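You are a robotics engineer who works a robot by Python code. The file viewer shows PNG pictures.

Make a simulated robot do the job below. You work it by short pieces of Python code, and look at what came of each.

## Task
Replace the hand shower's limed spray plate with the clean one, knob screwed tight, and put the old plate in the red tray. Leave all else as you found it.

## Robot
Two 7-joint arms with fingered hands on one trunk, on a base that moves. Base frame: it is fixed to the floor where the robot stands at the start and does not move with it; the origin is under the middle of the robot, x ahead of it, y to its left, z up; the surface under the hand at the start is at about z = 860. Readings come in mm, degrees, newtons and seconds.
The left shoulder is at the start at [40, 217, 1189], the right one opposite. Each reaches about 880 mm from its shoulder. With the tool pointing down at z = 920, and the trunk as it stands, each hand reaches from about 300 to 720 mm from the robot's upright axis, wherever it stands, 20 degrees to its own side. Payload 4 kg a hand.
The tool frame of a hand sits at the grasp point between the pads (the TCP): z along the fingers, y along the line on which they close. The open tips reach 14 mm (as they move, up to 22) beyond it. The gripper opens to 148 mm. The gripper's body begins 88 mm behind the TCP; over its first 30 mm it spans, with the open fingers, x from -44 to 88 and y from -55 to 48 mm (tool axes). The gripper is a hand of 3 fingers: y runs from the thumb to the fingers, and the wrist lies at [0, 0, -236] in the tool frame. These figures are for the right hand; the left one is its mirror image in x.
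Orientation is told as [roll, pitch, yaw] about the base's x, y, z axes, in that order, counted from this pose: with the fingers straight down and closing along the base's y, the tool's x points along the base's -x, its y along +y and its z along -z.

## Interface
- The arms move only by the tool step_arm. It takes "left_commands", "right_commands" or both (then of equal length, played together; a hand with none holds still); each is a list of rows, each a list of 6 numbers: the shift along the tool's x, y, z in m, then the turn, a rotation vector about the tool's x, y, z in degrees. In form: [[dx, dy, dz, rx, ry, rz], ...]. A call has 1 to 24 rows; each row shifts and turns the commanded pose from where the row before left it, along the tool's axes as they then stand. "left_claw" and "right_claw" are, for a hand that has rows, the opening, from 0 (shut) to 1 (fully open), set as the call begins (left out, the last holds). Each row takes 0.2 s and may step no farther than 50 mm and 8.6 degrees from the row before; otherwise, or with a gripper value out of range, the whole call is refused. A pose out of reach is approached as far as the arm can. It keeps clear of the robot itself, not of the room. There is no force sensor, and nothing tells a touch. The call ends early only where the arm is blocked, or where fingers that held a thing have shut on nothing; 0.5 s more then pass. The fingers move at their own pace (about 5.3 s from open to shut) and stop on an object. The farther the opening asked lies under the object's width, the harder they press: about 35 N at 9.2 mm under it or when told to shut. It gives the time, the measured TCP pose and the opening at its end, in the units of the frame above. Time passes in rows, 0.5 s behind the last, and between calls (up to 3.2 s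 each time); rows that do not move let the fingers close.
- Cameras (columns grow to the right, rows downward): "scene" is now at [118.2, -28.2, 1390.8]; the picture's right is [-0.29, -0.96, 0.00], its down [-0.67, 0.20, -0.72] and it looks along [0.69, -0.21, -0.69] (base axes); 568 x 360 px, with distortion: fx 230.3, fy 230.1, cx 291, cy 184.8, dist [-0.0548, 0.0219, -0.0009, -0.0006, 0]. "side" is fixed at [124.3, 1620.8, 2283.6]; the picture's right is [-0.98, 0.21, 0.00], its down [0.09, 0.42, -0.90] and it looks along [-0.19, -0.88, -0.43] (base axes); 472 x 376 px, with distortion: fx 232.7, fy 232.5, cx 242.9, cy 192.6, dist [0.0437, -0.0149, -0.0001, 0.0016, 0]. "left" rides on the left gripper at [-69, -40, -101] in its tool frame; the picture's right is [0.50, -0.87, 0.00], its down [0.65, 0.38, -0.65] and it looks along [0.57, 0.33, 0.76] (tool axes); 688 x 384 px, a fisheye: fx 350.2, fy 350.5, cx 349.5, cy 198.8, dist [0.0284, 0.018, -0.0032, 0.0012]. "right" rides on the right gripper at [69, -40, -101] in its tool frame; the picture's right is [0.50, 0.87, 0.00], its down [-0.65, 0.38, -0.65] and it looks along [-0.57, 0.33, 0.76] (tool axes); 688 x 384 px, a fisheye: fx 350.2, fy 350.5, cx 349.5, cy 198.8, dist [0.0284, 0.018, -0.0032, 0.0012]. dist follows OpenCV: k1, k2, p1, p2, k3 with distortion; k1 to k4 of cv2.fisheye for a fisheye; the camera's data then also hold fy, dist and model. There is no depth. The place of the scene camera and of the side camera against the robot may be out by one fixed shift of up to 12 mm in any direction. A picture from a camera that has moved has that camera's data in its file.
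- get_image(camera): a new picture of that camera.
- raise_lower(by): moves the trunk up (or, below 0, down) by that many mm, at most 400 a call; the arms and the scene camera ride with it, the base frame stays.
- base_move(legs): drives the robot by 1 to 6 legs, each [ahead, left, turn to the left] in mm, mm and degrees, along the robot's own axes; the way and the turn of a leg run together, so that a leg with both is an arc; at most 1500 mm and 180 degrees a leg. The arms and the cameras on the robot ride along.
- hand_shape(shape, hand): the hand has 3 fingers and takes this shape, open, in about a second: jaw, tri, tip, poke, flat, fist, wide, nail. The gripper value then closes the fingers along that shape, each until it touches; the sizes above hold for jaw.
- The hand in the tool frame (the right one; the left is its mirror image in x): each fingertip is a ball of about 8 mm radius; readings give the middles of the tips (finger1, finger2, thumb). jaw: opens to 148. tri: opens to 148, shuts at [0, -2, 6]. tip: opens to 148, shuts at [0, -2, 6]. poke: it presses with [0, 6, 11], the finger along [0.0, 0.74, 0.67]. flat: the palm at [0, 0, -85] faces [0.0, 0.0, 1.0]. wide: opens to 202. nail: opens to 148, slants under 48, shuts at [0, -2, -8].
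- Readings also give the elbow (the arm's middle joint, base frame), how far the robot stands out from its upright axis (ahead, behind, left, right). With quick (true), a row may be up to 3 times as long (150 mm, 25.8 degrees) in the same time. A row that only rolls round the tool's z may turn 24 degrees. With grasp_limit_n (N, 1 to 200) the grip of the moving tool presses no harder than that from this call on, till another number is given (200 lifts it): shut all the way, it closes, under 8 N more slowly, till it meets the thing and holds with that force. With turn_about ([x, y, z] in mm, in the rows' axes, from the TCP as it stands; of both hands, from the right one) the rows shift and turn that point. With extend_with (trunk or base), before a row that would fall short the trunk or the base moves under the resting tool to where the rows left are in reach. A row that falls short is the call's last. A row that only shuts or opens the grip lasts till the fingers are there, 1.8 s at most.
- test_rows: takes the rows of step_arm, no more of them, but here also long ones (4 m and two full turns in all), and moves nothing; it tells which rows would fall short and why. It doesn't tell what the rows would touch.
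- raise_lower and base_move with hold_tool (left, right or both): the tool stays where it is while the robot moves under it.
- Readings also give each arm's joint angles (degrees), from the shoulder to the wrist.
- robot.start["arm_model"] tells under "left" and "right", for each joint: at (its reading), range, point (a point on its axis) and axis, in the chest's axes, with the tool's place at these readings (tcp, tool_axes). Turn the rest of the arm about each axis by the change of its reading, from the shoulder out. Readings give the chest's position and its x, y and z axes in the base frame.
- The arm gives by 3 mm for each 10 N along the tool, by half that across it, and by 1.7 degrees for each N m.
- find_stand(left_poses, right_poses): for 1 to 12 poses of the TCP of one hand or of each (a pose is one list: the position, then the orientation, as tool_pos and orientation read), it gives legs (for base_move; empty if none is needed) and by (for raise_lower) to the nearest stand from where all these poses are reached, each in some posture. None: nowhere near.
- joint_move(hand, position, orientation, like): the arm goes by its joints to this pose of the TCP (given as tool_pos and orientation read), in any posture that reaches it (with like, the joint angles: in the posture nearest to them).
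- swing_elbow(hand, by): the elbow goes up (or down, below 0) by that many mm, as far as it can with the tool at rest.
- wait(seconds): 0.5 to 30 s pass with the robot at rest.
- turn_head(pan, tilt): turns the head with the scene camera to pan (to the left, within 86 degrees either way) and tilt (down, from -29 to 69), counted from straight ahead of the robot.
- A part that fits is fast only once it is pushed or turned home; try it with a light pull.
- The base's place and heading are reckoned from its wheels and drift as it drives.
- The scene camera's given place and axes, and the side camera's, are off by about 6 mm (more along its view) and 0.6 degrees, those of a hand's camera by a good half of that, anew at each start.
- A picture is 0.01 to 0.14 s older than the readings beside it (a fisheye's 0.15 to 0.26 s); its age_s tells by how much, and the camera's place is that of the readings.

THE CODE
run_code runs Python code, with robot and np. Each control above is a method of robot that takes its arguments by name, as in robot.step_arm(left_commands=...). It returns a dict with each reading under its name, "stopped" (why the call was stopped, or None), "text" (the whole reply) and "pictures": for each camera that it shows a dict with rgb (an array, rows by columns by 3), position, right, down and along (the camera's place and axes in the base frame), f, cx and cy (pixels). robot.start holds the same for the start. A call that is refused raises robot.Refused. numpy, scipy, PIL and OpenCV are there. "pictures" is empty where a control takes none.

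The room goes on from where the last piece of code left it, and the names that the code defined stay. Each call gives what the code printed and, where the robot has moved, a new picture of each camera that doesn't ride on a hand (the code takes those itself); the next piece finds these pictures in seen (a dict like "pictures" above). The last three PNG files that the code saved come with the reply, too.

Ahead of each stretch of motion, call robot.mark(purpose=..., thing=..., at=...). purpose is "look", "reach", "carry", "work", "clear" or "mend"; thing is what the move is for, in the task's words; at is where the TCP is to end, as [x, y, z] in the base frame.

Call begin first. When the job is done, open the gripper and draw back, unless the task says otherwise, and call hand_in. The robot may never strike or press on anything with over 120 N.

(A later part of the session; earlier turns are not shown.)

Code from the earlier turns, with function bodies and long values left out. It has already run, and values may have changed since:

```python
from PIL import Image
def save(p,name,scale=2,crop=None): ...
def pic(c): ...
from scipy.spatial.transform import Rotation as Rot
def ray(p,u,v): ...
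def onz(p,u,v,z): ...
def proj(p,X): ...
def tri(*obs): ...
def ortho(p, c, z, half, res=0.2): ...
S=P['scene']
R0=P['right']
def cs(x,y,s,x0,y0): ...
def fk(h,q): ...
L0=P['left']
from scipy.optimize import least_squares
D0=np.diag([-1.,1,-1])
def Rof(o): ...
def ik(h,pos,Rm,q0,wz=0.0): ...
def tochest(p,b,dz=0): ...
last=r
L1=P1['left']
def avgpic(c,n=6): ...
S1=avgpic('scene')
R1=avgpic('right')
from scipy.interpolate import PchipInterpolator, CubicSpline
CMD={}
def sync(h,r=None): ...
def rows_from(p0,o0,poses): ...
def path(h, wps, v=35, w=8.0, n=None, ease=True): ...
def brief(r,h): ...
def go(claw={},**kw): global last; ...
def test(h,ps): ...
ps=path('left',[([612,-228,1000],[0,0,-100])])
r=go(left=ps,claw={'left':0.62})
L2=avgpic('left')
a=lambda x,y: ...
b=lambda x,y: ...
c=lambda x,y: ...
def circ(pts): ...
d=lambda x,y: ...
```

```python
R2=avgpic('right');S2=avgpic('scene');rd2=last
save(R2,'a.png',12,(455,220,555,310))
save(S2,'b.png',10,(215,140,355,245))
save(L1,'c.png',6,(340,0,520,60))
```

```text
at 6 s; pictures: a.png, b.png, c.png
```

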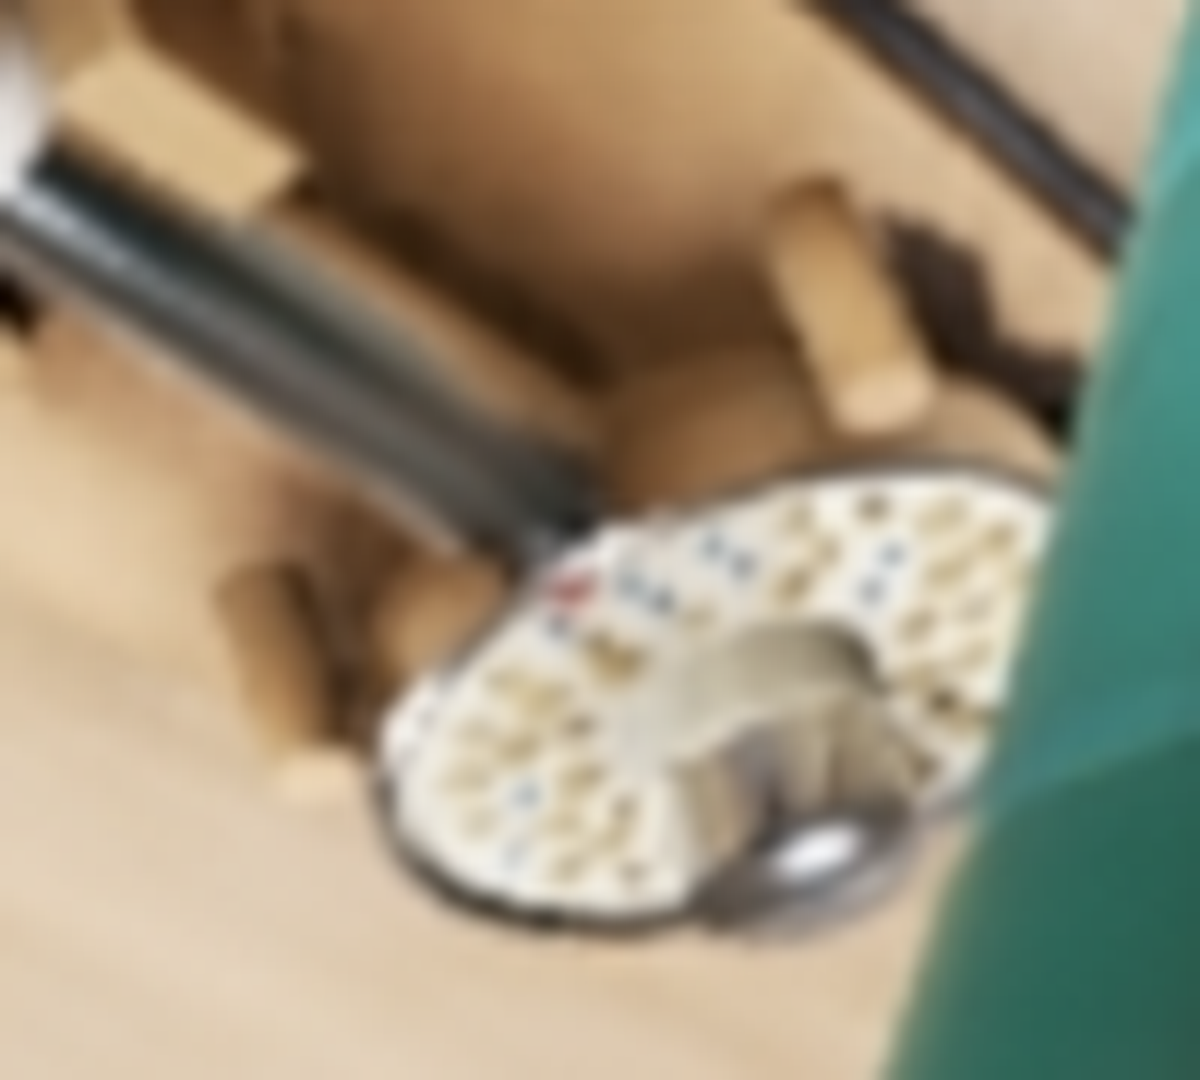

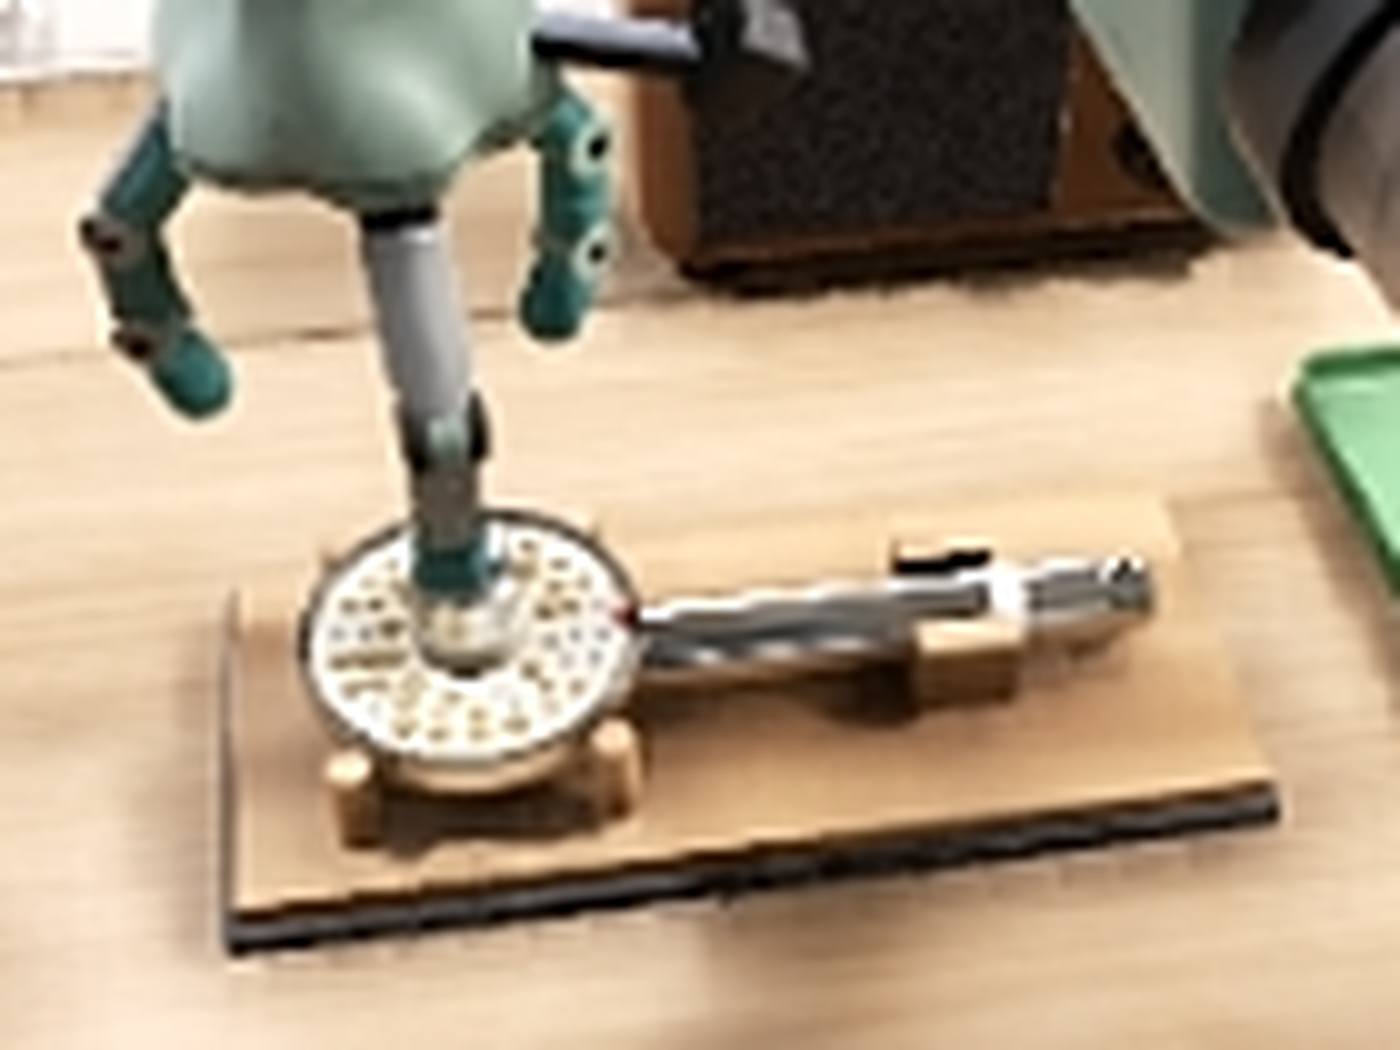

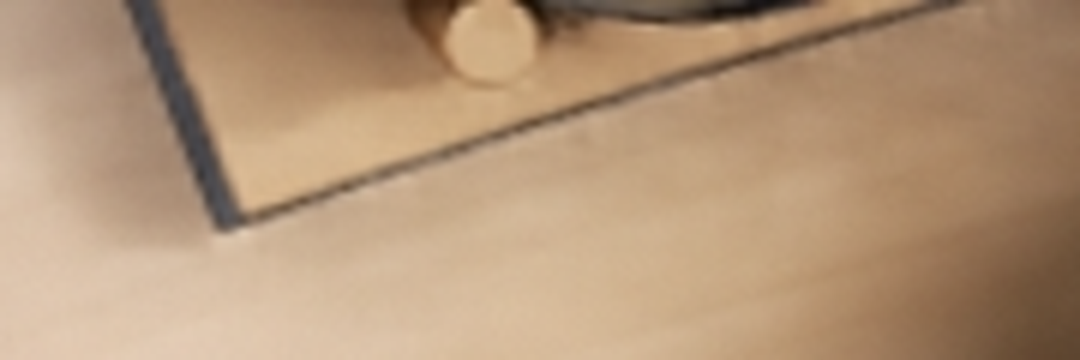

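```python
from PIL import ImageDraw
def tipsW(r,h):
    R=Rof(r[h+'_orientation']);return np.array(r[h+'_tool_pos'])+np.array(r[h+'_fingertips'])@R.T
def ring(c,z,rad,n=90):
    t=np.linspace(0,2*np.pi,n);return np.c_[c[0]+rad*np.cos(t),c[1]+rad*np.sin(t),np.full(n,z)]
def ball(p,c,rad=8,n=40):
    d=c-p['position'];d/=np.linalg.norm(d);e1=np.cross(d,[0,0,1]);e1/=np.linalg.norm(e1);e2=np.cross(d,e1)
    t=np.linspace(0,2*np.pi,n);return c+rad*(np.outer(np.cos(t),e1)+np.outer(np.sin(t),e2))
def overlay(p,curves,name,scale=2,crop=None):
    crop=crop or (0,0,p['rgb'].shape[1],p['rgb'].shape[0])
    im=Image.fromarray(p['rgb']).crop(crop);im=im.resize((im.width*scale,im.height*scale),Image.LANCZOS);dr=ImageDraw.Draw(im)
    for cv in curves:
        uv=(proj(p,cv)+.5-crop[:2])*scale
        if len(uv)==1: dr.ellipse([uv[0,0]-3,uv[0,1]-3,uv[0,0]+3,uv[0,1]+3],outline=(255,0,0))
        else: dr.line([tuple(x) for x in uv],fill=(255,0,0),width=1)
    im.save(name)
overlay(L2,[ball(L2,t) for t in tipsW(rd2,'left')],'a.png',4,(150,60,550,330))
overlay(R2,[ball(R2,t) for t in np.r_[tipsW(rd2,'right'),tipsW(rd2,'left')]],'b.png',3,(80,20,688,384))
overlay(S2,[ball(S2,t) for t in np.r_[tipsW(rd2,'right'),tipsW(rd2,'left')]],'c.png',7,(215,120,470,215))
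```

```text
at 6 s; pictures: a.png, b.png, c.png
```

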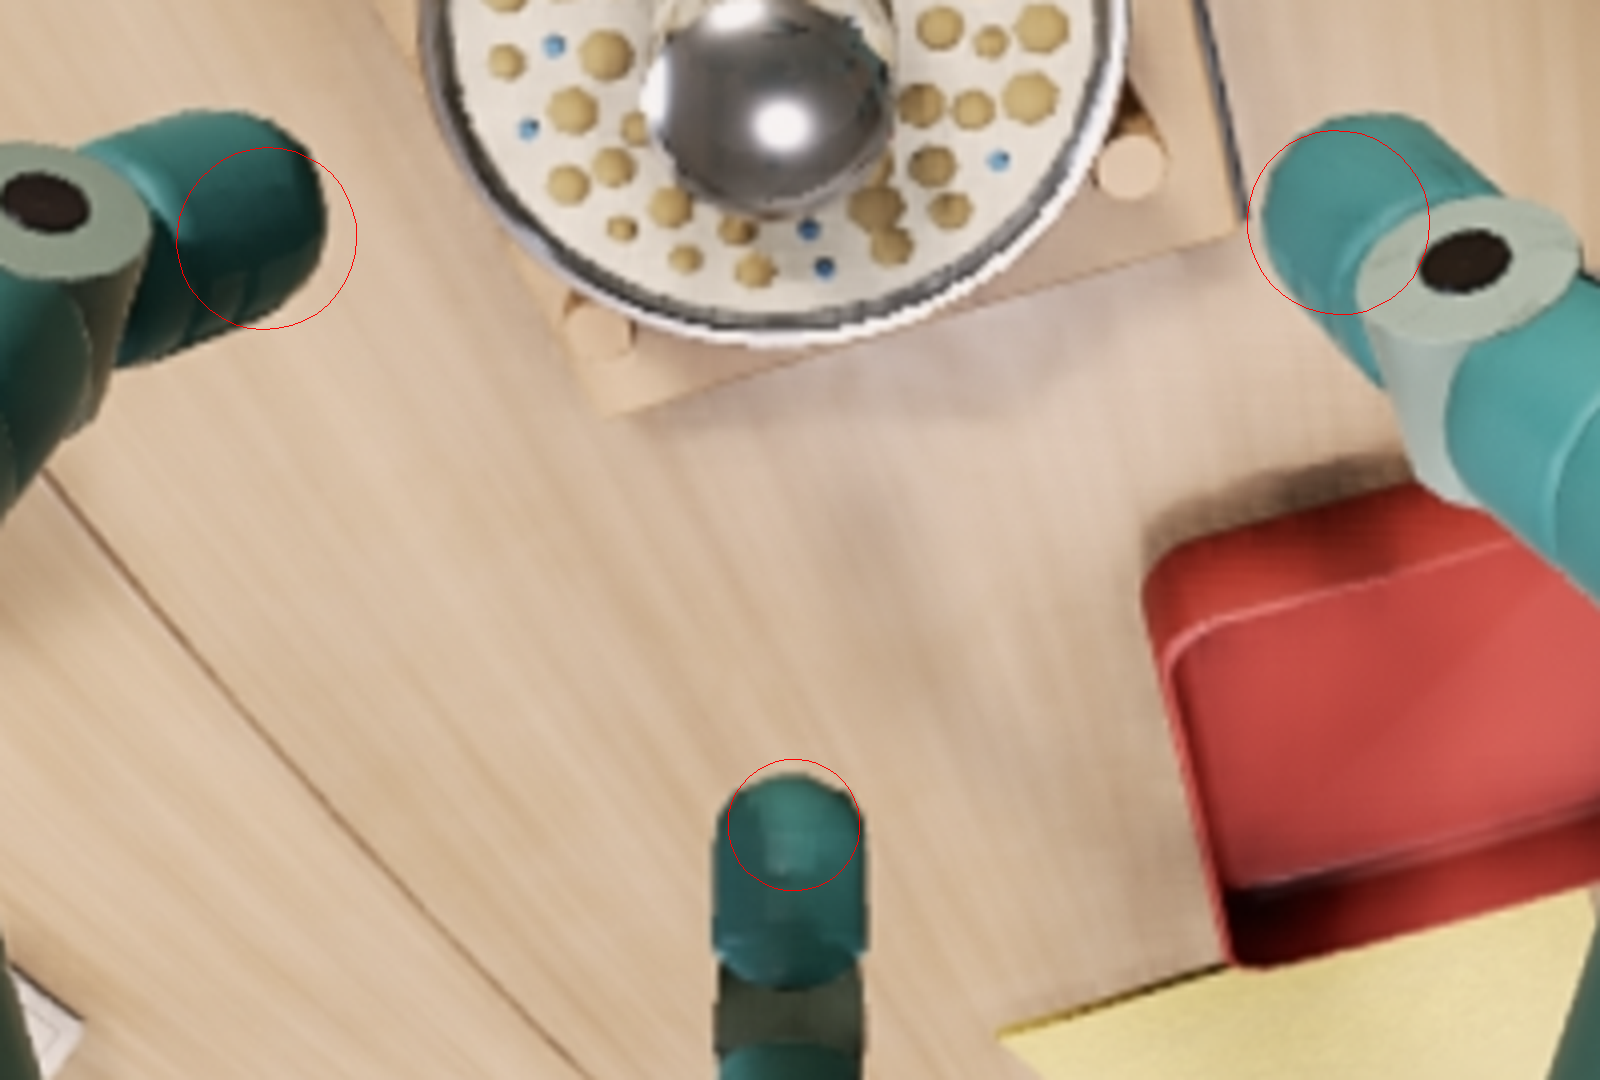

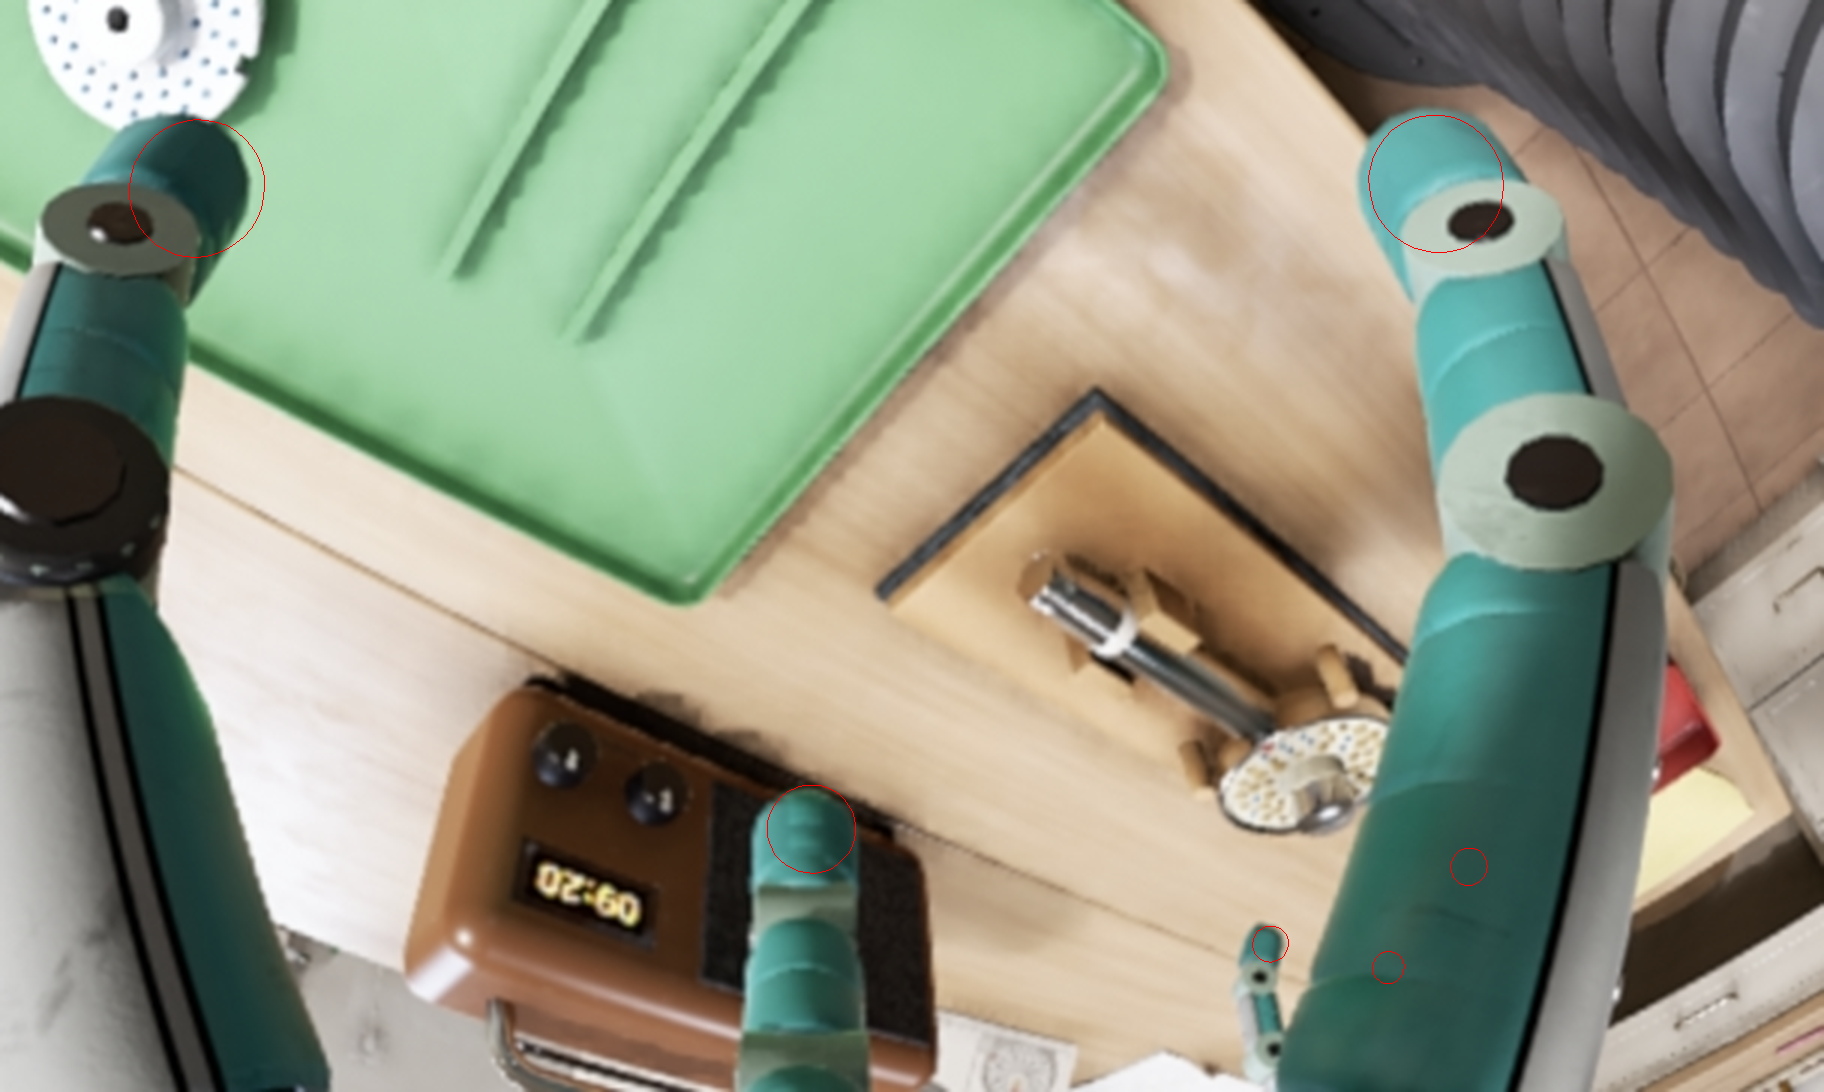

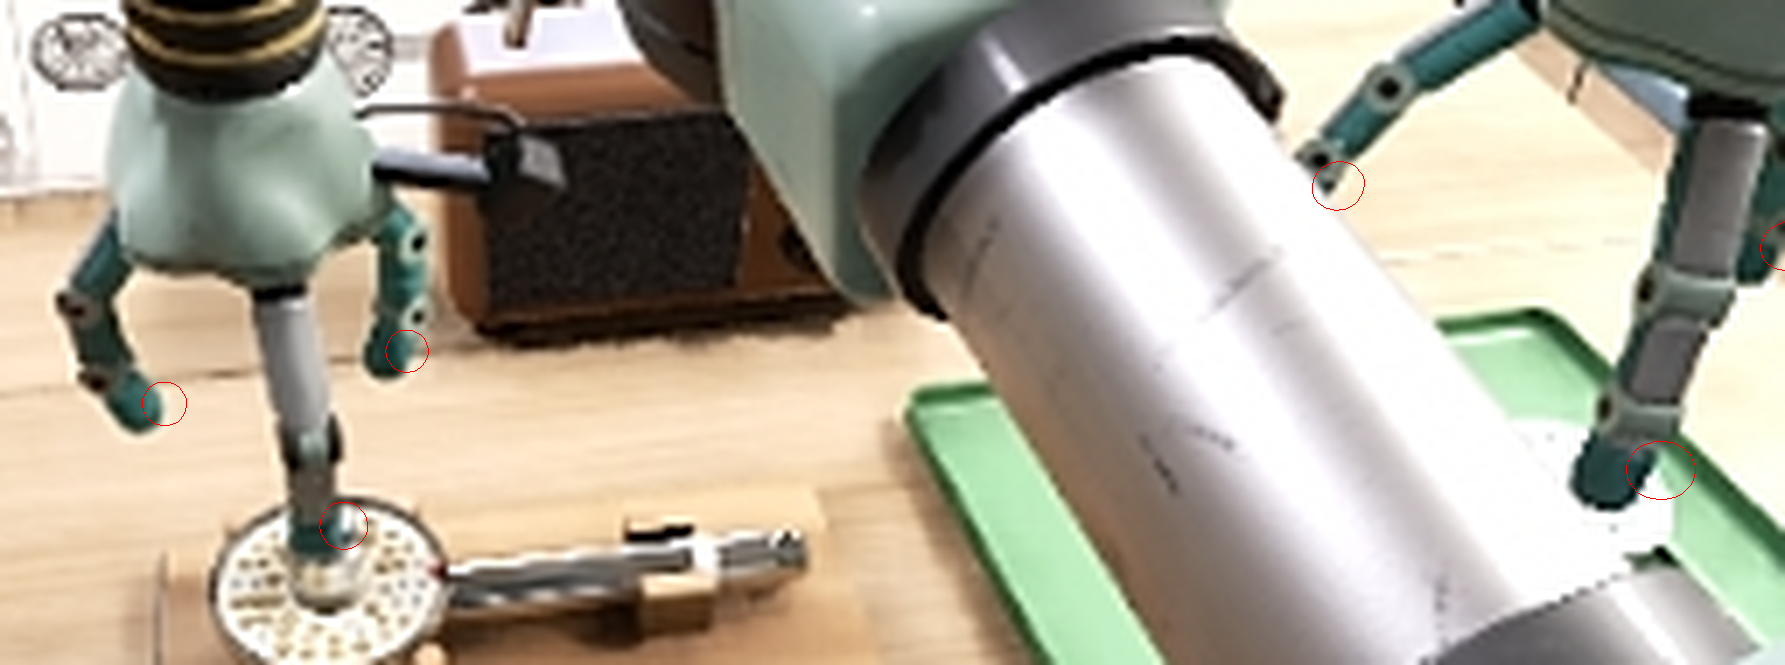

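```python
OFF={'scene':np.zeros(6),'left':np.zeros(6),'right':np.zeros(6)}
def corr(p,cam,off=None,odo=None):
    off=OFF[cam] if off is None else off
    M=np.stack([p['right'],p['down'],p['along']],1);U,_,V=np.linalg.svd(M);M=U@V
    q=dict(p);pos=p['position']+M@off[:3];M=M@Rot.from_rotvec(off[3:],degrees=True).as_matrix()
    if odo is not None:
        Rz=Rot.from_euler('z',odo[2],degrees=True).as_matrix();pos=Rz@pos+[odo[0],odo[1],0];M=Rz@M
    q['position']=pos;q['right'],q['down'],q['along']=M.T;return q
IM={'S':(S,'scene',1),'R0':(R0,'right',1),'L0':(L0,'left',1),'S1':(S1,'scene',0),'S2':(S2,'scene',0),'L1':(L1,'left',0),'L2':(L2,'left',0),'R2':(R2,'right',0),'R1':(R1,'right',0)}
a=lambda x,y:('L2',*cs(x,y,6,225,0)); b=lambda x,y:('R0',*cs(x,y,8,350,200)); c=lambda x,y:('S2',*cs(x,y,10,215,140)); e=lambda x,y:('R2',*cs(x,y,12,455,220)); g=lambda x,y:('L1',*cs(x,y,6,340,0))
f2=lambda n,x,y:(n,*cs(x,y,2,0,0)); f3=lambda n,x,y:(n,*cs(x,y,3,0,0))
OBS={'n1':[a(614,27),b(420,451),e(628,583)],'n2':[a(741,19),b(483,435),e(712,547)],'n3':[a(644,104),b(443,474),e(660,601)],'n4':[a(767,102),b(508,458),e(740,567)],
'n5':[a(971,218),b(629,470),e(892,557)],'n6':[a(921,284),b(612,496),e(872,591)],'n7':[a(1048,601),b(727,586)],'n8':[a(381,428),b(344,610),e(526,796)],'n9':[a(343,552),b(334,658),e(514,855)],'n10':[a(499,73),e(560,629)],
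'pNL':[a(1247,611),g(492,41),c(350,773),('S',*cs(204,317,8,270,150))],'pFR':[a(124,240),b(182,568),e(322,778)],'pNR':[b(620,340),e(885,403),c(612,738),('S',*cs(393,324,8,270,150))],
'key':[b(372,447),e(573,590),c(623,617),('S',*cs(410,246,8,270,150))],
'matNL':[a(1424,688),g(222,234),c(226,950),b(995,412)],
'matNR':[c(1281,818),('R2',*cs(1095,386,3,80,20)),f2('R0',678,208)],
'matFR':[('R2',*cs(875,592,3,80,20)),f2('R0',513,346)],
'cloth':[('L2',*cs(995,1034,4,150,60)),f2('L1',149,122),f3('S1',437,641),f3('S',618,528),f2('R0',958,671)],
'cloth2':[f2('L1',388,381),f2('L0',417,60)],
'hole':[('S',*cs(462,312,10,440,160)),('R1',*cs(392,271,10,80,0))],
'notch':[('S',*cs(303,340,10,440,160)),('R1',*cs(815,425,10,80,0))]}
tl=tipsW(rd2,'left');tr=tipsW(rd2,'right')
s7=lambda x,y:('S2',*cs(x,y,7,215,120))
KN=[(tl[1],s7(137,408),.7),(tl[0],s7(387,355),.7),(tl[2],s7(316,533),.8),(tr[0],s7(1608,479),.8),
(tl[0],('R2',*cs(1264,943,3,80,20)),1),
(tl[0],('L2',*cs(248,214,4,150,60)),3),(tl[2],('L2',*cs(1342,214,4,150,60)),3),(tl[1],('L2',*cs(791,832,4,150,60)),3),
(tr[2],('R2',*cs(185,184,3,80,20)),2),(tr[0],('R2',*cs(1424,180,3,80,20)),2),(tr[1],('R2',*cs(805,830,3,80,20)),2)]
def bundle(verbose=True):
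    names=list(OBS);ims=list(IM)
    X0=np.array([tri(*[(IM[n][0],u,v) for n,u,v in OBS[k]])[0] for k in names])
    def f(x):
        off=dict(zip(['scene','left','right'],x[:18].reshape(3,6)));odo=x[18:21];X=x[21:21+3*len(names)].reshape(-1,3);J=x[21+3*len(names):].reshape(-1,6)
        C={n:corr(IM[n][0],IM[n][1],off[IM[n][1]]+J[i],odo if IM[n][2] else None) for i,n in enumerate(ims)}
        res=[]
        for n in ims:
            idx=[(i,u,v) for i,k in enumerate(names) for m,u,v in OBS[k] if m==n]
            if idx:
                idx=np.array(idx);res.append(((proj(C[n],X[idx[:,0].astype(int)])-idx[:,1:])/.5).ravel())
        for Xk,(n,u,v),s in KN: res.append((proj(C[n],Xk)[0]-[u,v])/s)
        res+= [off['scene']/[7,7,9,.5,.5,.5],off['left']/[2,2,3,.25,.25,.25],off['right']/[2,2,3,.25,.25,.25],odo/[2,2,.3],(J/[.3,.3,.3,.06,.06,.06]).ravel()]
        return np.concatenate(res)
    s=least_squares(f,np.r_[np.zeros(21),X0.ravel(),np.zeros(6*len(ims))],loss='soft_l1',f_scale=2)
    x=s.x;sd=np.sqrt(np.diag(np.linalg.inv(s.jac.T@s.jac)))
    for i,k in enumerate(['scene','left','right']): OFF[k]=x[6*i:6*i+6];print(k,OFF[k],sd[6*i:6*i+6])
    print('odo',x[18:21],'cost',s.cost,len(s.fun)-len(x))
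    PT={k:x[21+3*i:24+3*i] for i,k in enumerate(names)}
    if verbose:
        for i,k in enumerate(names): print(k,PT[k],sd[21+3*i:24+3*i])
    return PT
PT=bundle()
```

```text
scene [ 7.85 -1.01 -6.67  0.2   0.16 -0.11] [3.25 3.23 1.84 0.3  0.27 0.16]
left [-0.58 -0.52  4.12 -0.3   0.43 -0.18] [0.81 0.74 0.98 0.17 0.21 0.17]
right [ 1.54  0.37  0.14  0.   -0.01  0.06] [0.73 0.67 0.78 0.14 0.13 0.16]
odo [ 3.03  0.84 -0.22] cost 16.303234980439854 85
n1 [ 588.67 -270.07  913.66] [0.57 0.6  1.22]
n2 [ 580.06 -263.84  914.13] [0.54 0.59 1.21]
n3 [ 591.2  -263.28  913.54] [0.57 0.61 1.25]
n4 [ 583.04 -256.73  913.65] [0.54 0.61 1.25]
n5 [ 575.73 -237.77  914.3 ] [0.52 0.64 1.26]
n6 [ 582.92 -235.34  913.52] [0.54 0.66 1.3 ]
n7 [ 592.2  -203.    914.46] [0.62 0.9  1.65]
n8 [ 629.27 -256.12  913.28] [0.77 0.69 1.4 ]
n9 [ 640.88 -249.57  913.4 ] [0.86 0.74 1.46]
n10 [ 598.69 -273.41  913.52] [0.62 0.62 1.42]
pNL [ 577.64 -188.99  911.74] [0.48 0.5  1.26]
pFR [ 634.31 -285.06  911.76] [0.79 0.66 1.35]
pNR [ 554.81 -255.74  911.15] [1.   0.95 1.35]
key [ 591.26 -277.04  913.68] [1.14 0.93 1.39]
matNL [ 568.92 -144.69  870.6 ] [0.57 0.62 1.38]
matNR [ 469.74 -426.22  864.8 ] [1.04 0.84 1.87]
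matFR [ 593.03 -470.    867.12] [2.89 1.09 3.43]
cloth [772.65  75.56 866.43] [2.23 2.24 2.43]
cloth2 [580.52 117.81 866.91] [1.44 2.22 3.14]
hole [ 418.3  -785.99  885.8 ] [2.85 4.73 6.66]
notch [ 432.84 -746.12  869.42] [2.63 3.29 5.75]
at 6 s; pictures: none, as the robot has not moved
```

```python
L2c=corr(L2,'left');R2c=corr(R2,'right');S2c=corr(S2,'scene')
a_=lambda x,y:(L2c,*cs(x,y,6,225,0));d=lambda x,y:(L2c,*cs(x,y,14,300,30))
z=913.7
print(z,'noz',circ([onz(*a_(*p),z) for p in [(614,27),(741,19),(1048,601),(787,761),(343,552)]]),circ([onz(*a_(*p),z) for p in [(644,104),(767,102),(971,218),(763,704),(381,428)]]))
print('hub base',circ([onz(*d(*p),913) for p in [(600,143),(800,195),(930,300),(1015,440),(400,190)]]))
for z in (923,925,927):
    print(z,'hub top',circ([onz(*d(*p),z) for p in [(600,238),(800,285),(930,385),(1020,520),(400,290),(260,400),(180,520)]]))
for z in (935,938,941):
    print(z,'knob top',circ([onz(*d(*p),z) for p in [(140,770),(175,900),(330,1110),(600,1195),(850,1110),(1010,920),(1035,780)]]))
C=circ([onz(*a_(*p),913.7) for p in [(614,27),(741,19),(1048,601),(787,761),(343,552)]])[0]
cv=[ring(C,913,43.8),ring(C,913,16.5),ring(C,925,16.5),ring(C,938,15.3),np.array([[*C,943]])]
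overlay(R2c,cv,'a.png',12,(455,220,555,310))
overlay(L2c,cv,'b.png',6,(225,0,475,170))
```

```text
913.7 noz (array([ 605.88, -237.26]), np.float64(37.01), 0.06) (array([ 605.92, -237.16]), np.float64(30.07), 0.05)
hub base (array([ 606.42, -237.16]), np.float64(17.04), 0.1)
923 hub top (array([ 606.29, -236.62]), np.float64(16.49), 0.13)
925 hub top (array([ 605.76, -237.21]), np.float64(16.3), 0.13)
927 hub top (array([ 605.23, -237.79]), np.float64(16.11), 0.13)
935 knob top (array([ 606.81, -236.35]), np.float64(15.73), 0.19)
938 knob top (array([ 605.95, -237.29]), np.float64(15.44), 0.18)
941 knob top (array([ 605.09, -238.23]), np.float64(15.15), 0.18)
at 6 s; pictures: a.png, b.png
```

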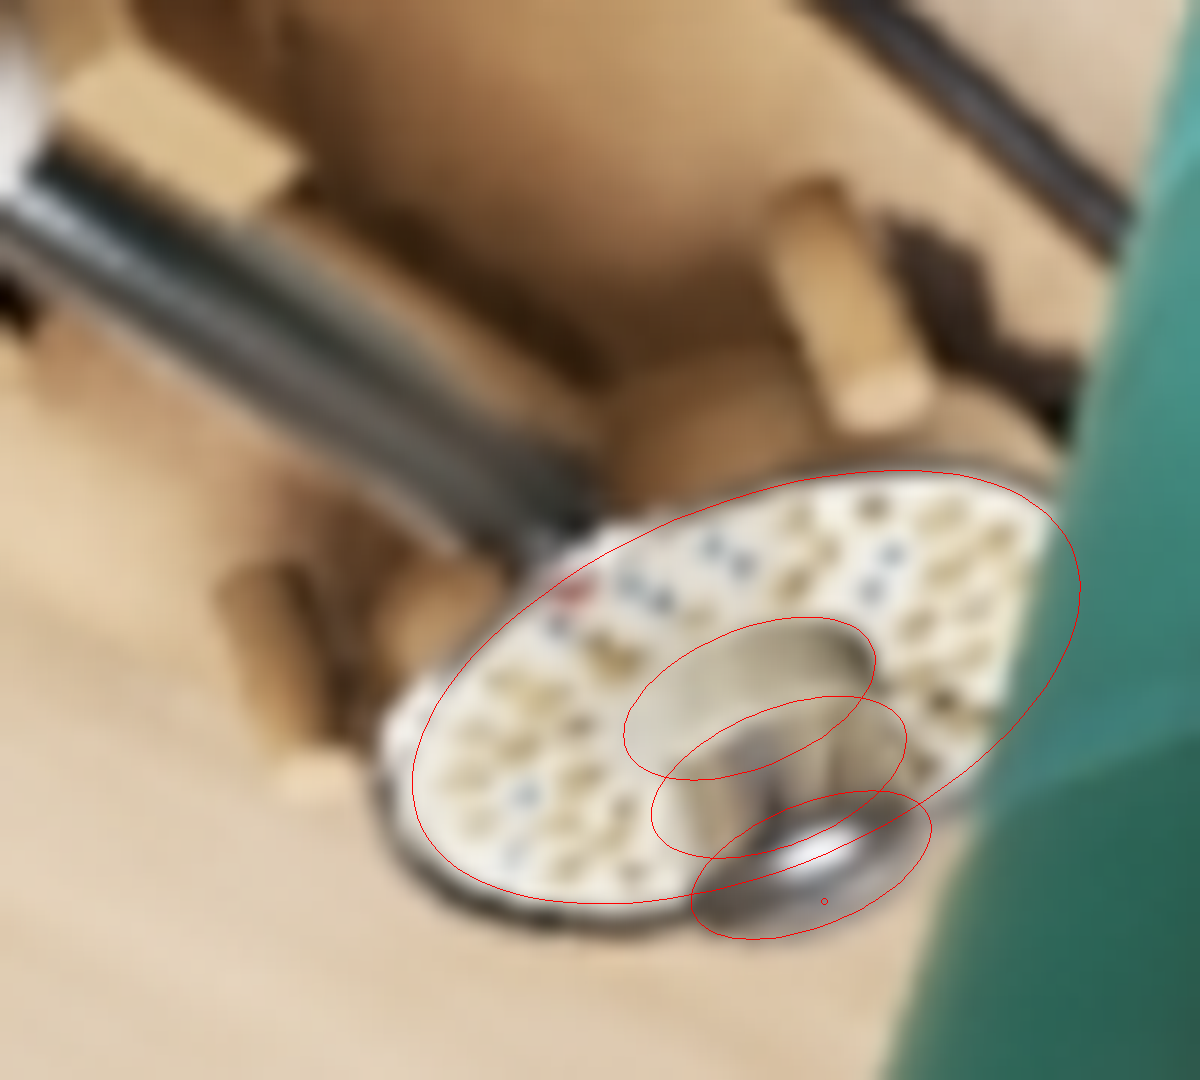

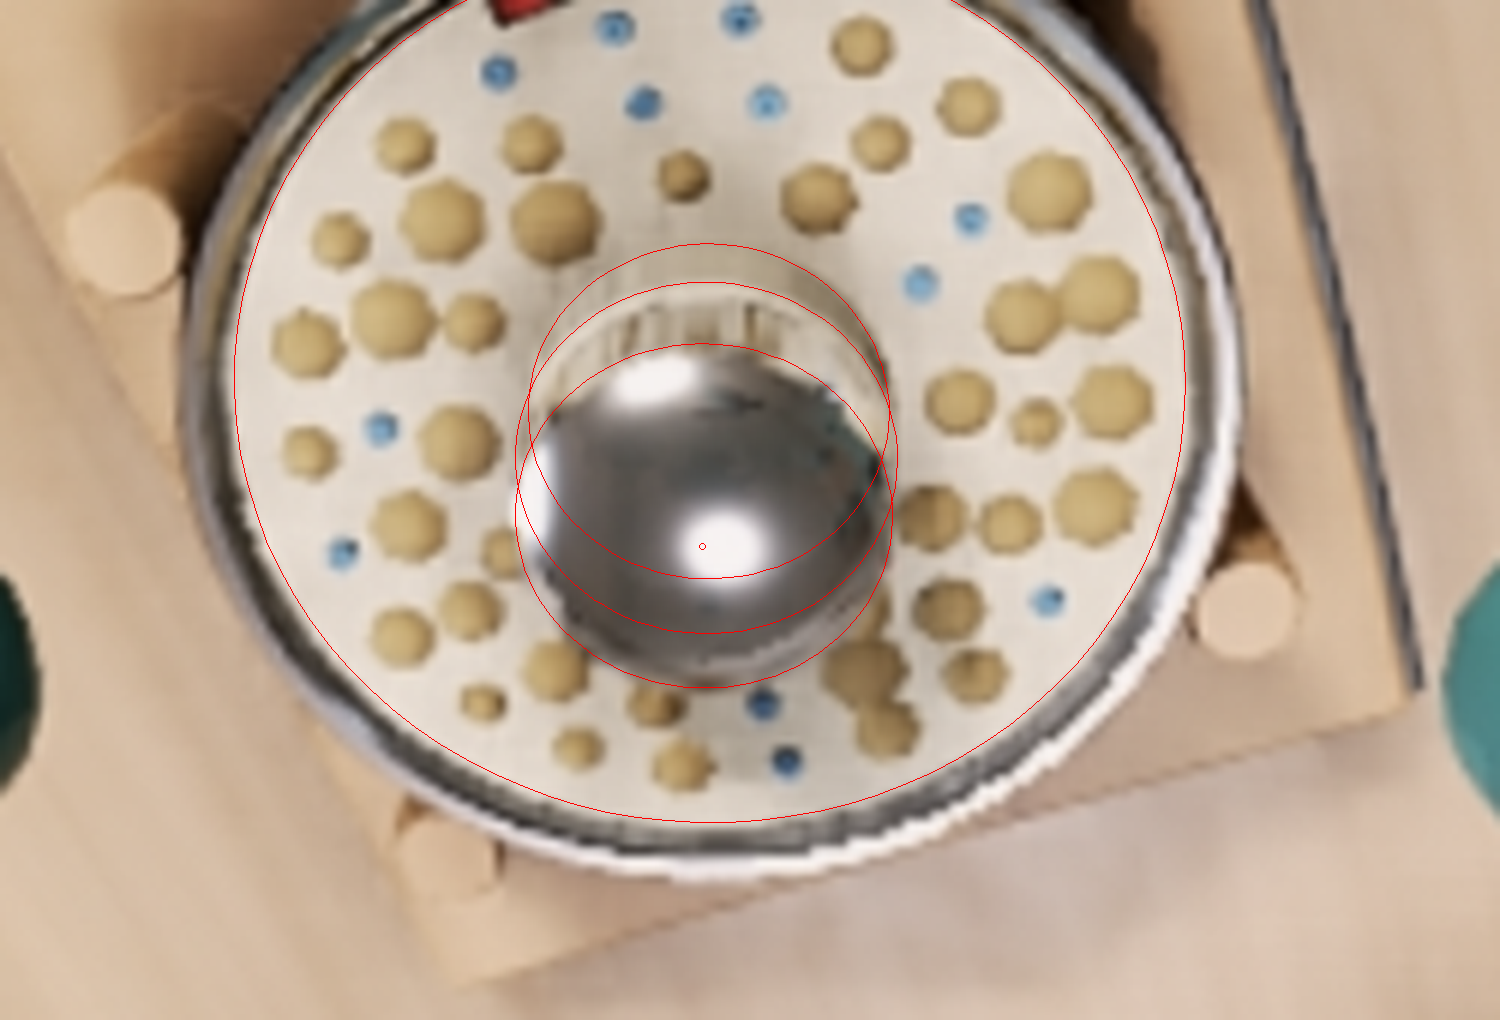

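```python
sync('left')
robot.mark(purpose="reach",thing="knob",at=[606,-237,939])
ps=path('left',[([605.9,-237.2,965],[0,0,-108]),([605.9,-237.2,939],[0,0,-112])],v=12)
r=go(left=ps,claw={'left':0.33});rd3=r
L3=avgpic('left');S3=avgpic('scene');R3=avgpic('right')
cv=[ring(C,913,44.3),ring(C,913.7,37),ring(C,926,16.5),ring(C,938,15.3)]
overlay(corr(L3,'left'),cv,'a.png',4,(170,50,530,330))
save(R3,'b.png',10,(455,220,575,340))
```

```text
left t 8.0 pos [605.9, -239.0, 938.4] ori [-0.2, -0.1, -112.0] open 48.7 | cmd [ 605.9 -237.2  939. ] [   0.    0. -112.] | stopped None
   tips [[-27.9, 15.3, 6.2], [28.0, 16.2, 6.5], [-0.3, -31.9, 5.3]] q [97.8, -5.4, -107.6, 61.8, -102.0, 92.9, -153.4] chest [92.6, -45.3, 1188.2]
at 8 s; pictures: scene, side, a.png, b.png
```

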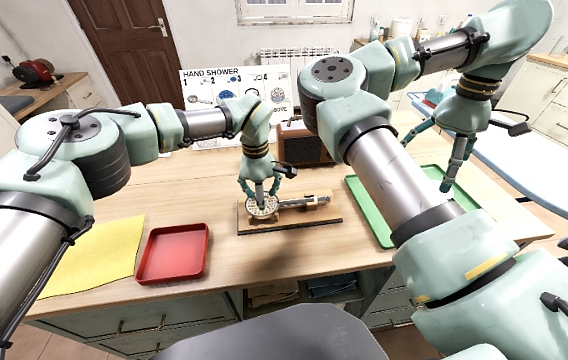

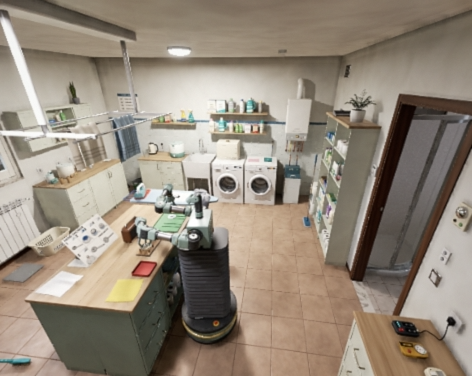

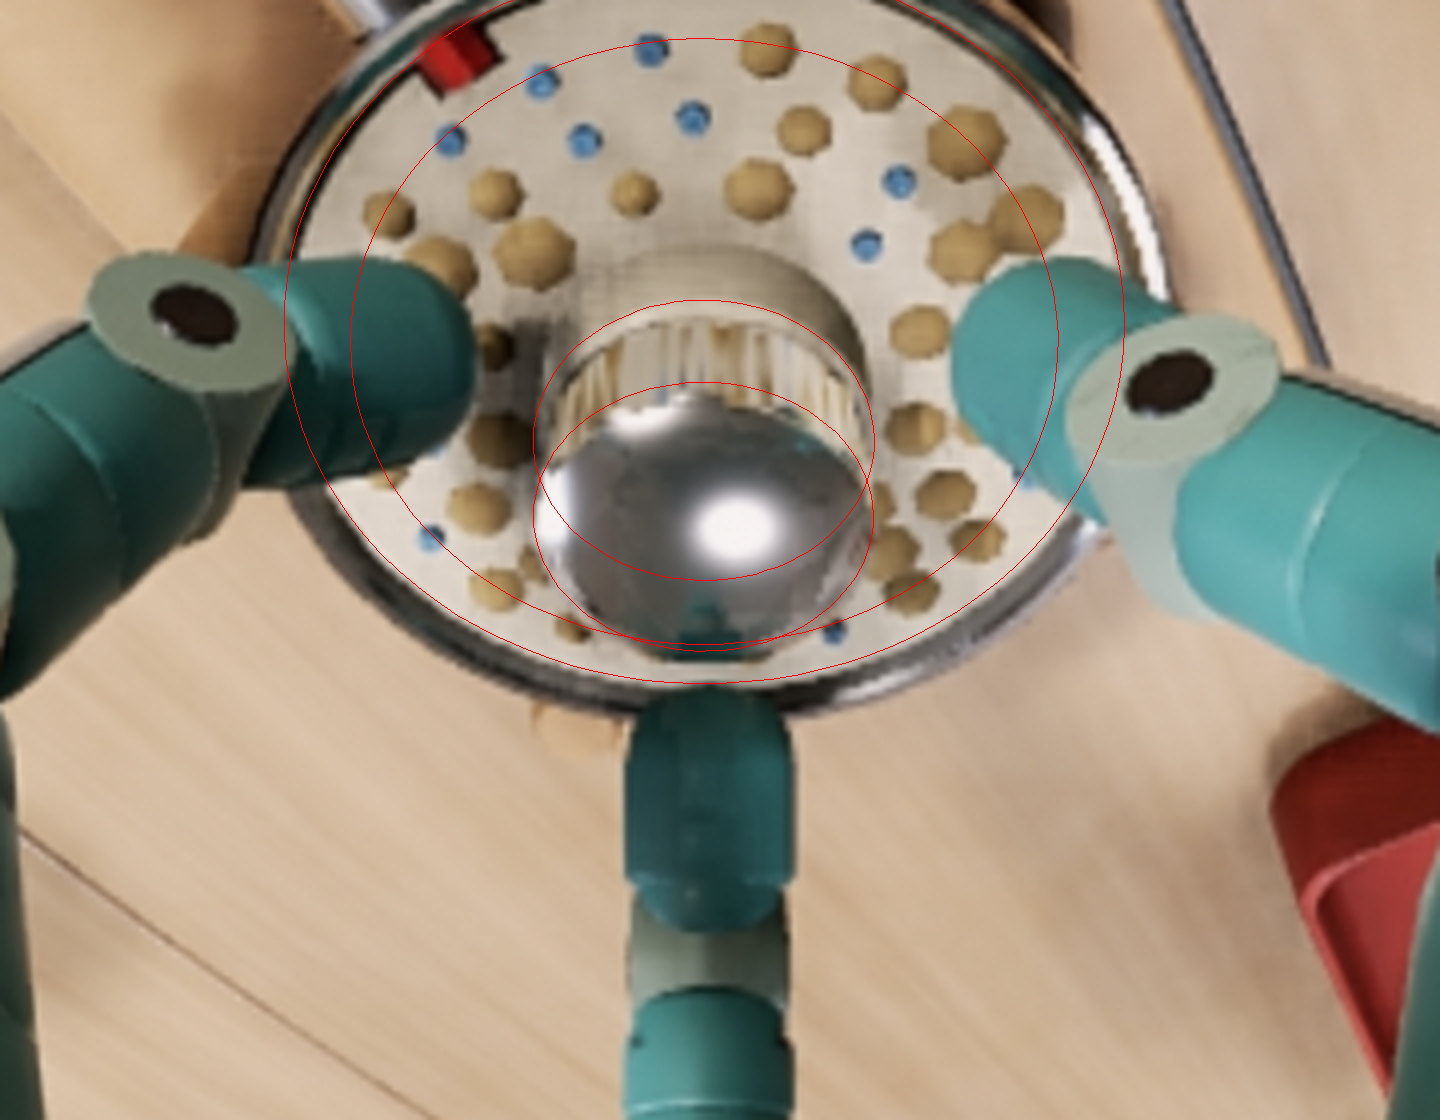

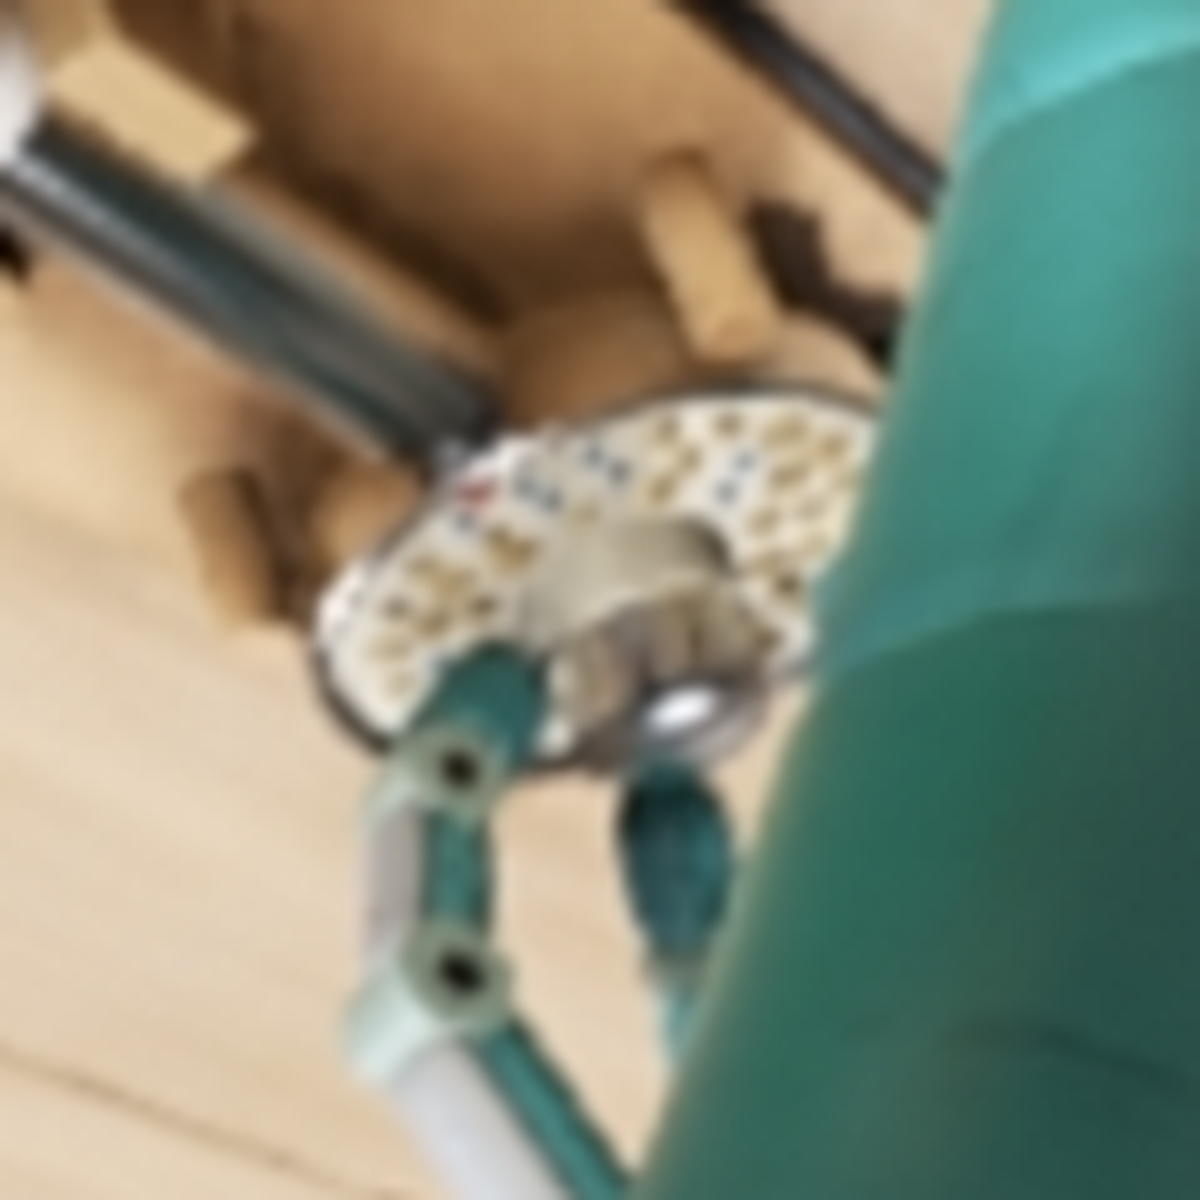

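```python
IM['L3']=(L3,'left',0)
h_=lambda x,y:('L3',*cs(x,y,4,170,50))
for k,p in {'n1':(541,81),'n2':(650,49),'n3':(584,140),'n4':(693,118),'n5':(899,181),'n6':(866,244),'n9':(431,538),'n10':(450,140)}.items(): OBS[k].append(h_(*p))
OBS['n11']=[a(787,761),h_(833,631)]
OBS['pFL']=[a(449,858),h_(582,731)]
PT=bundle()
print(circ([PT[k] for k in ['n1','n2','n7','n9','n10','n11']]),circ([PT[k] for k in ['n3','n4','n5','n8']]))
print(Rof(rd3['left_orientation']).T@(L3['position']-rd3['left_tool_pos']),Rof(rd2['left_orientation']).T@(L2['position']-rd2['left_tool_pos']))
rr=robot.get_image(camera='left');print(rr.keys())
```

```text
scene [ 7.48 -0.93 -6.55  0.22  0.19 -0.1 ] [3.23 3.22 1.84 0.3  0.27 0.16]
left [-0.79 -0.89  4.22 -0.36  0.45 -0.2 ] [0.72 0.64 0.94 0.17 0.21 0.17]
right [ 1.53  0.35  0.14 -0.01 -0.    0.08] [0.73 0.67 0.77 0.14 0.13 0.16]
odo [ 3.08  0.82 -0.21] cost 18.06763062578888 103
n1 [ 588.8  -269.87  913.68] [0.54 0.55 1.18]
n2 [ 580.16 -263.79  914.22] [0.51 0.54 1.18]
n3 [ 591.29 -263.19  913.6 ] [0.55 0.55 1.2 ]
n4 [ 583.22 -256.58  913.81] [0.52 0.55 1.21]
n5 [ 575.9  -237.67  914.51] [0.48 0.59 1.23]
n6 [ 583.13 -235.32  913.78] [0.51 0.61 1.26]
n7 [ 592.29 -203.04  914.67] [0.61 0.88 1.63]
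n8 [ 629.34 -256.05  913.44] [0.75 0.67 1.36]
n9 [ 640.89 -249.63  913.71] [0.82 0.68 1.31]
n10 [ 598.8  -273.36  913.56] [0.61 0.56 1.29]
pNL [ 577.81 -188.89  911.64] [0.46 0.47 1.26]
pFR [ 634.4  -284.94  911.86] [0.77 0.64 1.32]
pNR [ 554.9  -255.68  911.3 ] [1.   0.95 1.33]
key [ 591.33 -277.    913.84] [1.13 0.93 1.37]
matNL [ 569.08 -144.62  870.7 ] [0.55 0.59 1.38]
matNR [ 469.84 -426.11  864.85] [1.03 0.84 1.86]
matFR [ 593.22 -469.89  867.06] [2.89 1.09 3.42]
cloth [772.28  75.1  867.09] [2.21 2.19 2.4 ]
cloth2 [580.49 117.91 866.89] [1.44 2.2  3.11]
hole [ 418.18 -785.69  886.08] [2.84 4.72 6.64]
notch [ 432.74 -745.9   869.65] [2.63 3.28 5.73]
n11 [ 622.69 -205.2   915.1 ] [0.88 0.99 1.73]
pFL [ 658.15 -217.11  911.7 ] [1.18 0.94 1.78]
(array([ 605.92, -237.46]), np.float64(36.75), 0.24) (array([ 606.05, -236.89]), np.float64(30.16), 0.0)
[ -67.28  -42.05 -101.94] [-69.09 -40.84 -99.68]
dict_keys(['stopped', 'text', 'taken', 'pictures'])
at 8 s; pictures: none, as the robot has not moved
```

```python
def camM(p):
    M=np.stack([p['right'],p['down'],p['along']],1);U,_,V=np.linalg.svd(M);return U@V
def tool_from_cam(p,h):
    s=1 if h=='right' else -1
    t=np.radians(40.8);rad=np.array([-s*np.cos(np.pi/6),0.5,0]);z=np.array([0,0,1.])
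    al=rad*np.sin(t)+z*np.cos(t);dn=rad*np.cos(t)-z*np.sin(t);rt=np.cross(dn,al)
    R=camM(p)@np.stack([rt,dn,al],1).T
    return p['position']-R@np.array([s*69.2,-40,-101]),R
def eul(R): return Rot.from_matrix(R@D0).as_euler('xyz',degrees=True)
def tool_from_q(r,h):
    p,R,_=fk(h,r[h+'_joint angles']);A=np.array(r['chest axes']).T
    return A@p+r['chest position'],A@R
for p,r in [(L0,robot.start),(L2,rd2),(L3,rd3)]:
    t,R=tool_from_cam(p,'left');t2,R2_=tool_from_q(r,'left');print(t,eul(R),r['left_tool_pos'],r['left_orientation'],t2,eul(R2_))
for p,r in [(R0,robot.start),(R2,rd2),(R3,rd3)]:
    t,R=tool_from_cam(p,'right');t2,R2_=tool_from_q(r,'right');print(t,eul(R),r['right_tool_pos'],r['right_orientation'],t2,eul(R2_))
```

```text
[ 506.14   21.03 1063.95] [0.03 0.03 0.03] [507.2, 20.3, 1065.1] [-0.1, 0.0, 0.1] [ 502.06   20.58 1067.97] [ 0.05 -0.17  0.06]
[ 609.8  -227.35 1000.55] [  0.19   0.1  -99.85] [610.5, -227.3, 1002.0] [0.2, 0.2, -99.7] [ 606.   -226.19 1005.57] [  0.27   0.12 -99.85]
[ 604.96 -236.58  939.43] [  -0.18   -0.04 -112.19] [605.9, -239.0, 938.4] [-0.2, -0.1, -112.0] [ 601.79 -235.62  942.56] [   0.07   -0.   -112.06]
[ 398.33 -455.06 1092.38] [0.1  0.07 0.05] [396.6, -454.8, 1093.4] [0.0, 0.1, 0.0] [ 391.93 -454.73 1096.62] [ 0.03 -0.29 -0.06]
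[ 381.31 -569.62 1091.92] [  0.06   0.11 -12.16] [379.5, -569.2, 1093.6] [0.0, 0.1, -12.1] [ 374.41 -568.27 1096.68] [  0.07  -0.09 -12.11]
[ 381.31 -569.8  1091.82] [  0.07   0.11 -12.15] [379.5, -569.3, 1093.6] [0.0, 0.1, -12.1] [ 374.5  -568.45 1096.55] [  0.08  -0.08 -12.11]
at 8 s; pictures: none, as the robot has not moved
```

```python
FKOFF={'left':np.array([4.2,-0.8,-3.6]),'right':np.array([5.7,-0.7,-3.8])}
def est(r,p,h,show=True):
    t,R=tool_from_cam(p,h);t2,Rq=tool_from_q(r,h)
    A=np.array([t,r[h+'_tool_pos'],t2+FKOFF[h]])
    Rm=Rot.from_matrix([R,Rq,Rof(r[h+'_orientation'])]).mean().as_matrix()
    if show: print('   est',A.mean(0),eul(Rm),'| all',A.ravel())
    return A.mean(0),Rm
def hold(h,n=1): return [(CMD[h][0].copy(),CMD[h][1].copy())]*n
r=go(left=hold('left',1),claw={'left':0.0});rd4=r
L4=avgpic('left');R4=avgpic('right');est(r,L4,'left')
save(L4,'a.png',5,(220,50,480,280))
save(R4,'b.png',10,(455,220,575,340))
```

```text
left t 9.9 pos [606.2, -237.3, 938.7] ori [-0.2, -0.1, -112.0] open 26.2 | cmd [ 605.9 -237.2  939. ] [   0.    0. -112.] | stopped None
   tips [[-17.6, 10.3, 4.8], [17.3, 9.0, 4.8], [-0.3, -16.6, 4.4]] q [97.8, -5.4, -107.6, 61.9, -102.0, 92.8, -153.3] chest [92.6, -45.3, 1188.1]
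   est [ 605.95 -236.8   938.94] [  -0.07   -0.03 -112.08] | all [ 605.98 -236.41  939.39  606.2  -237.3   938.7   605.67 -236.7   938.73]
at 10 s; pictures: scene, side, a.png, b.png
```

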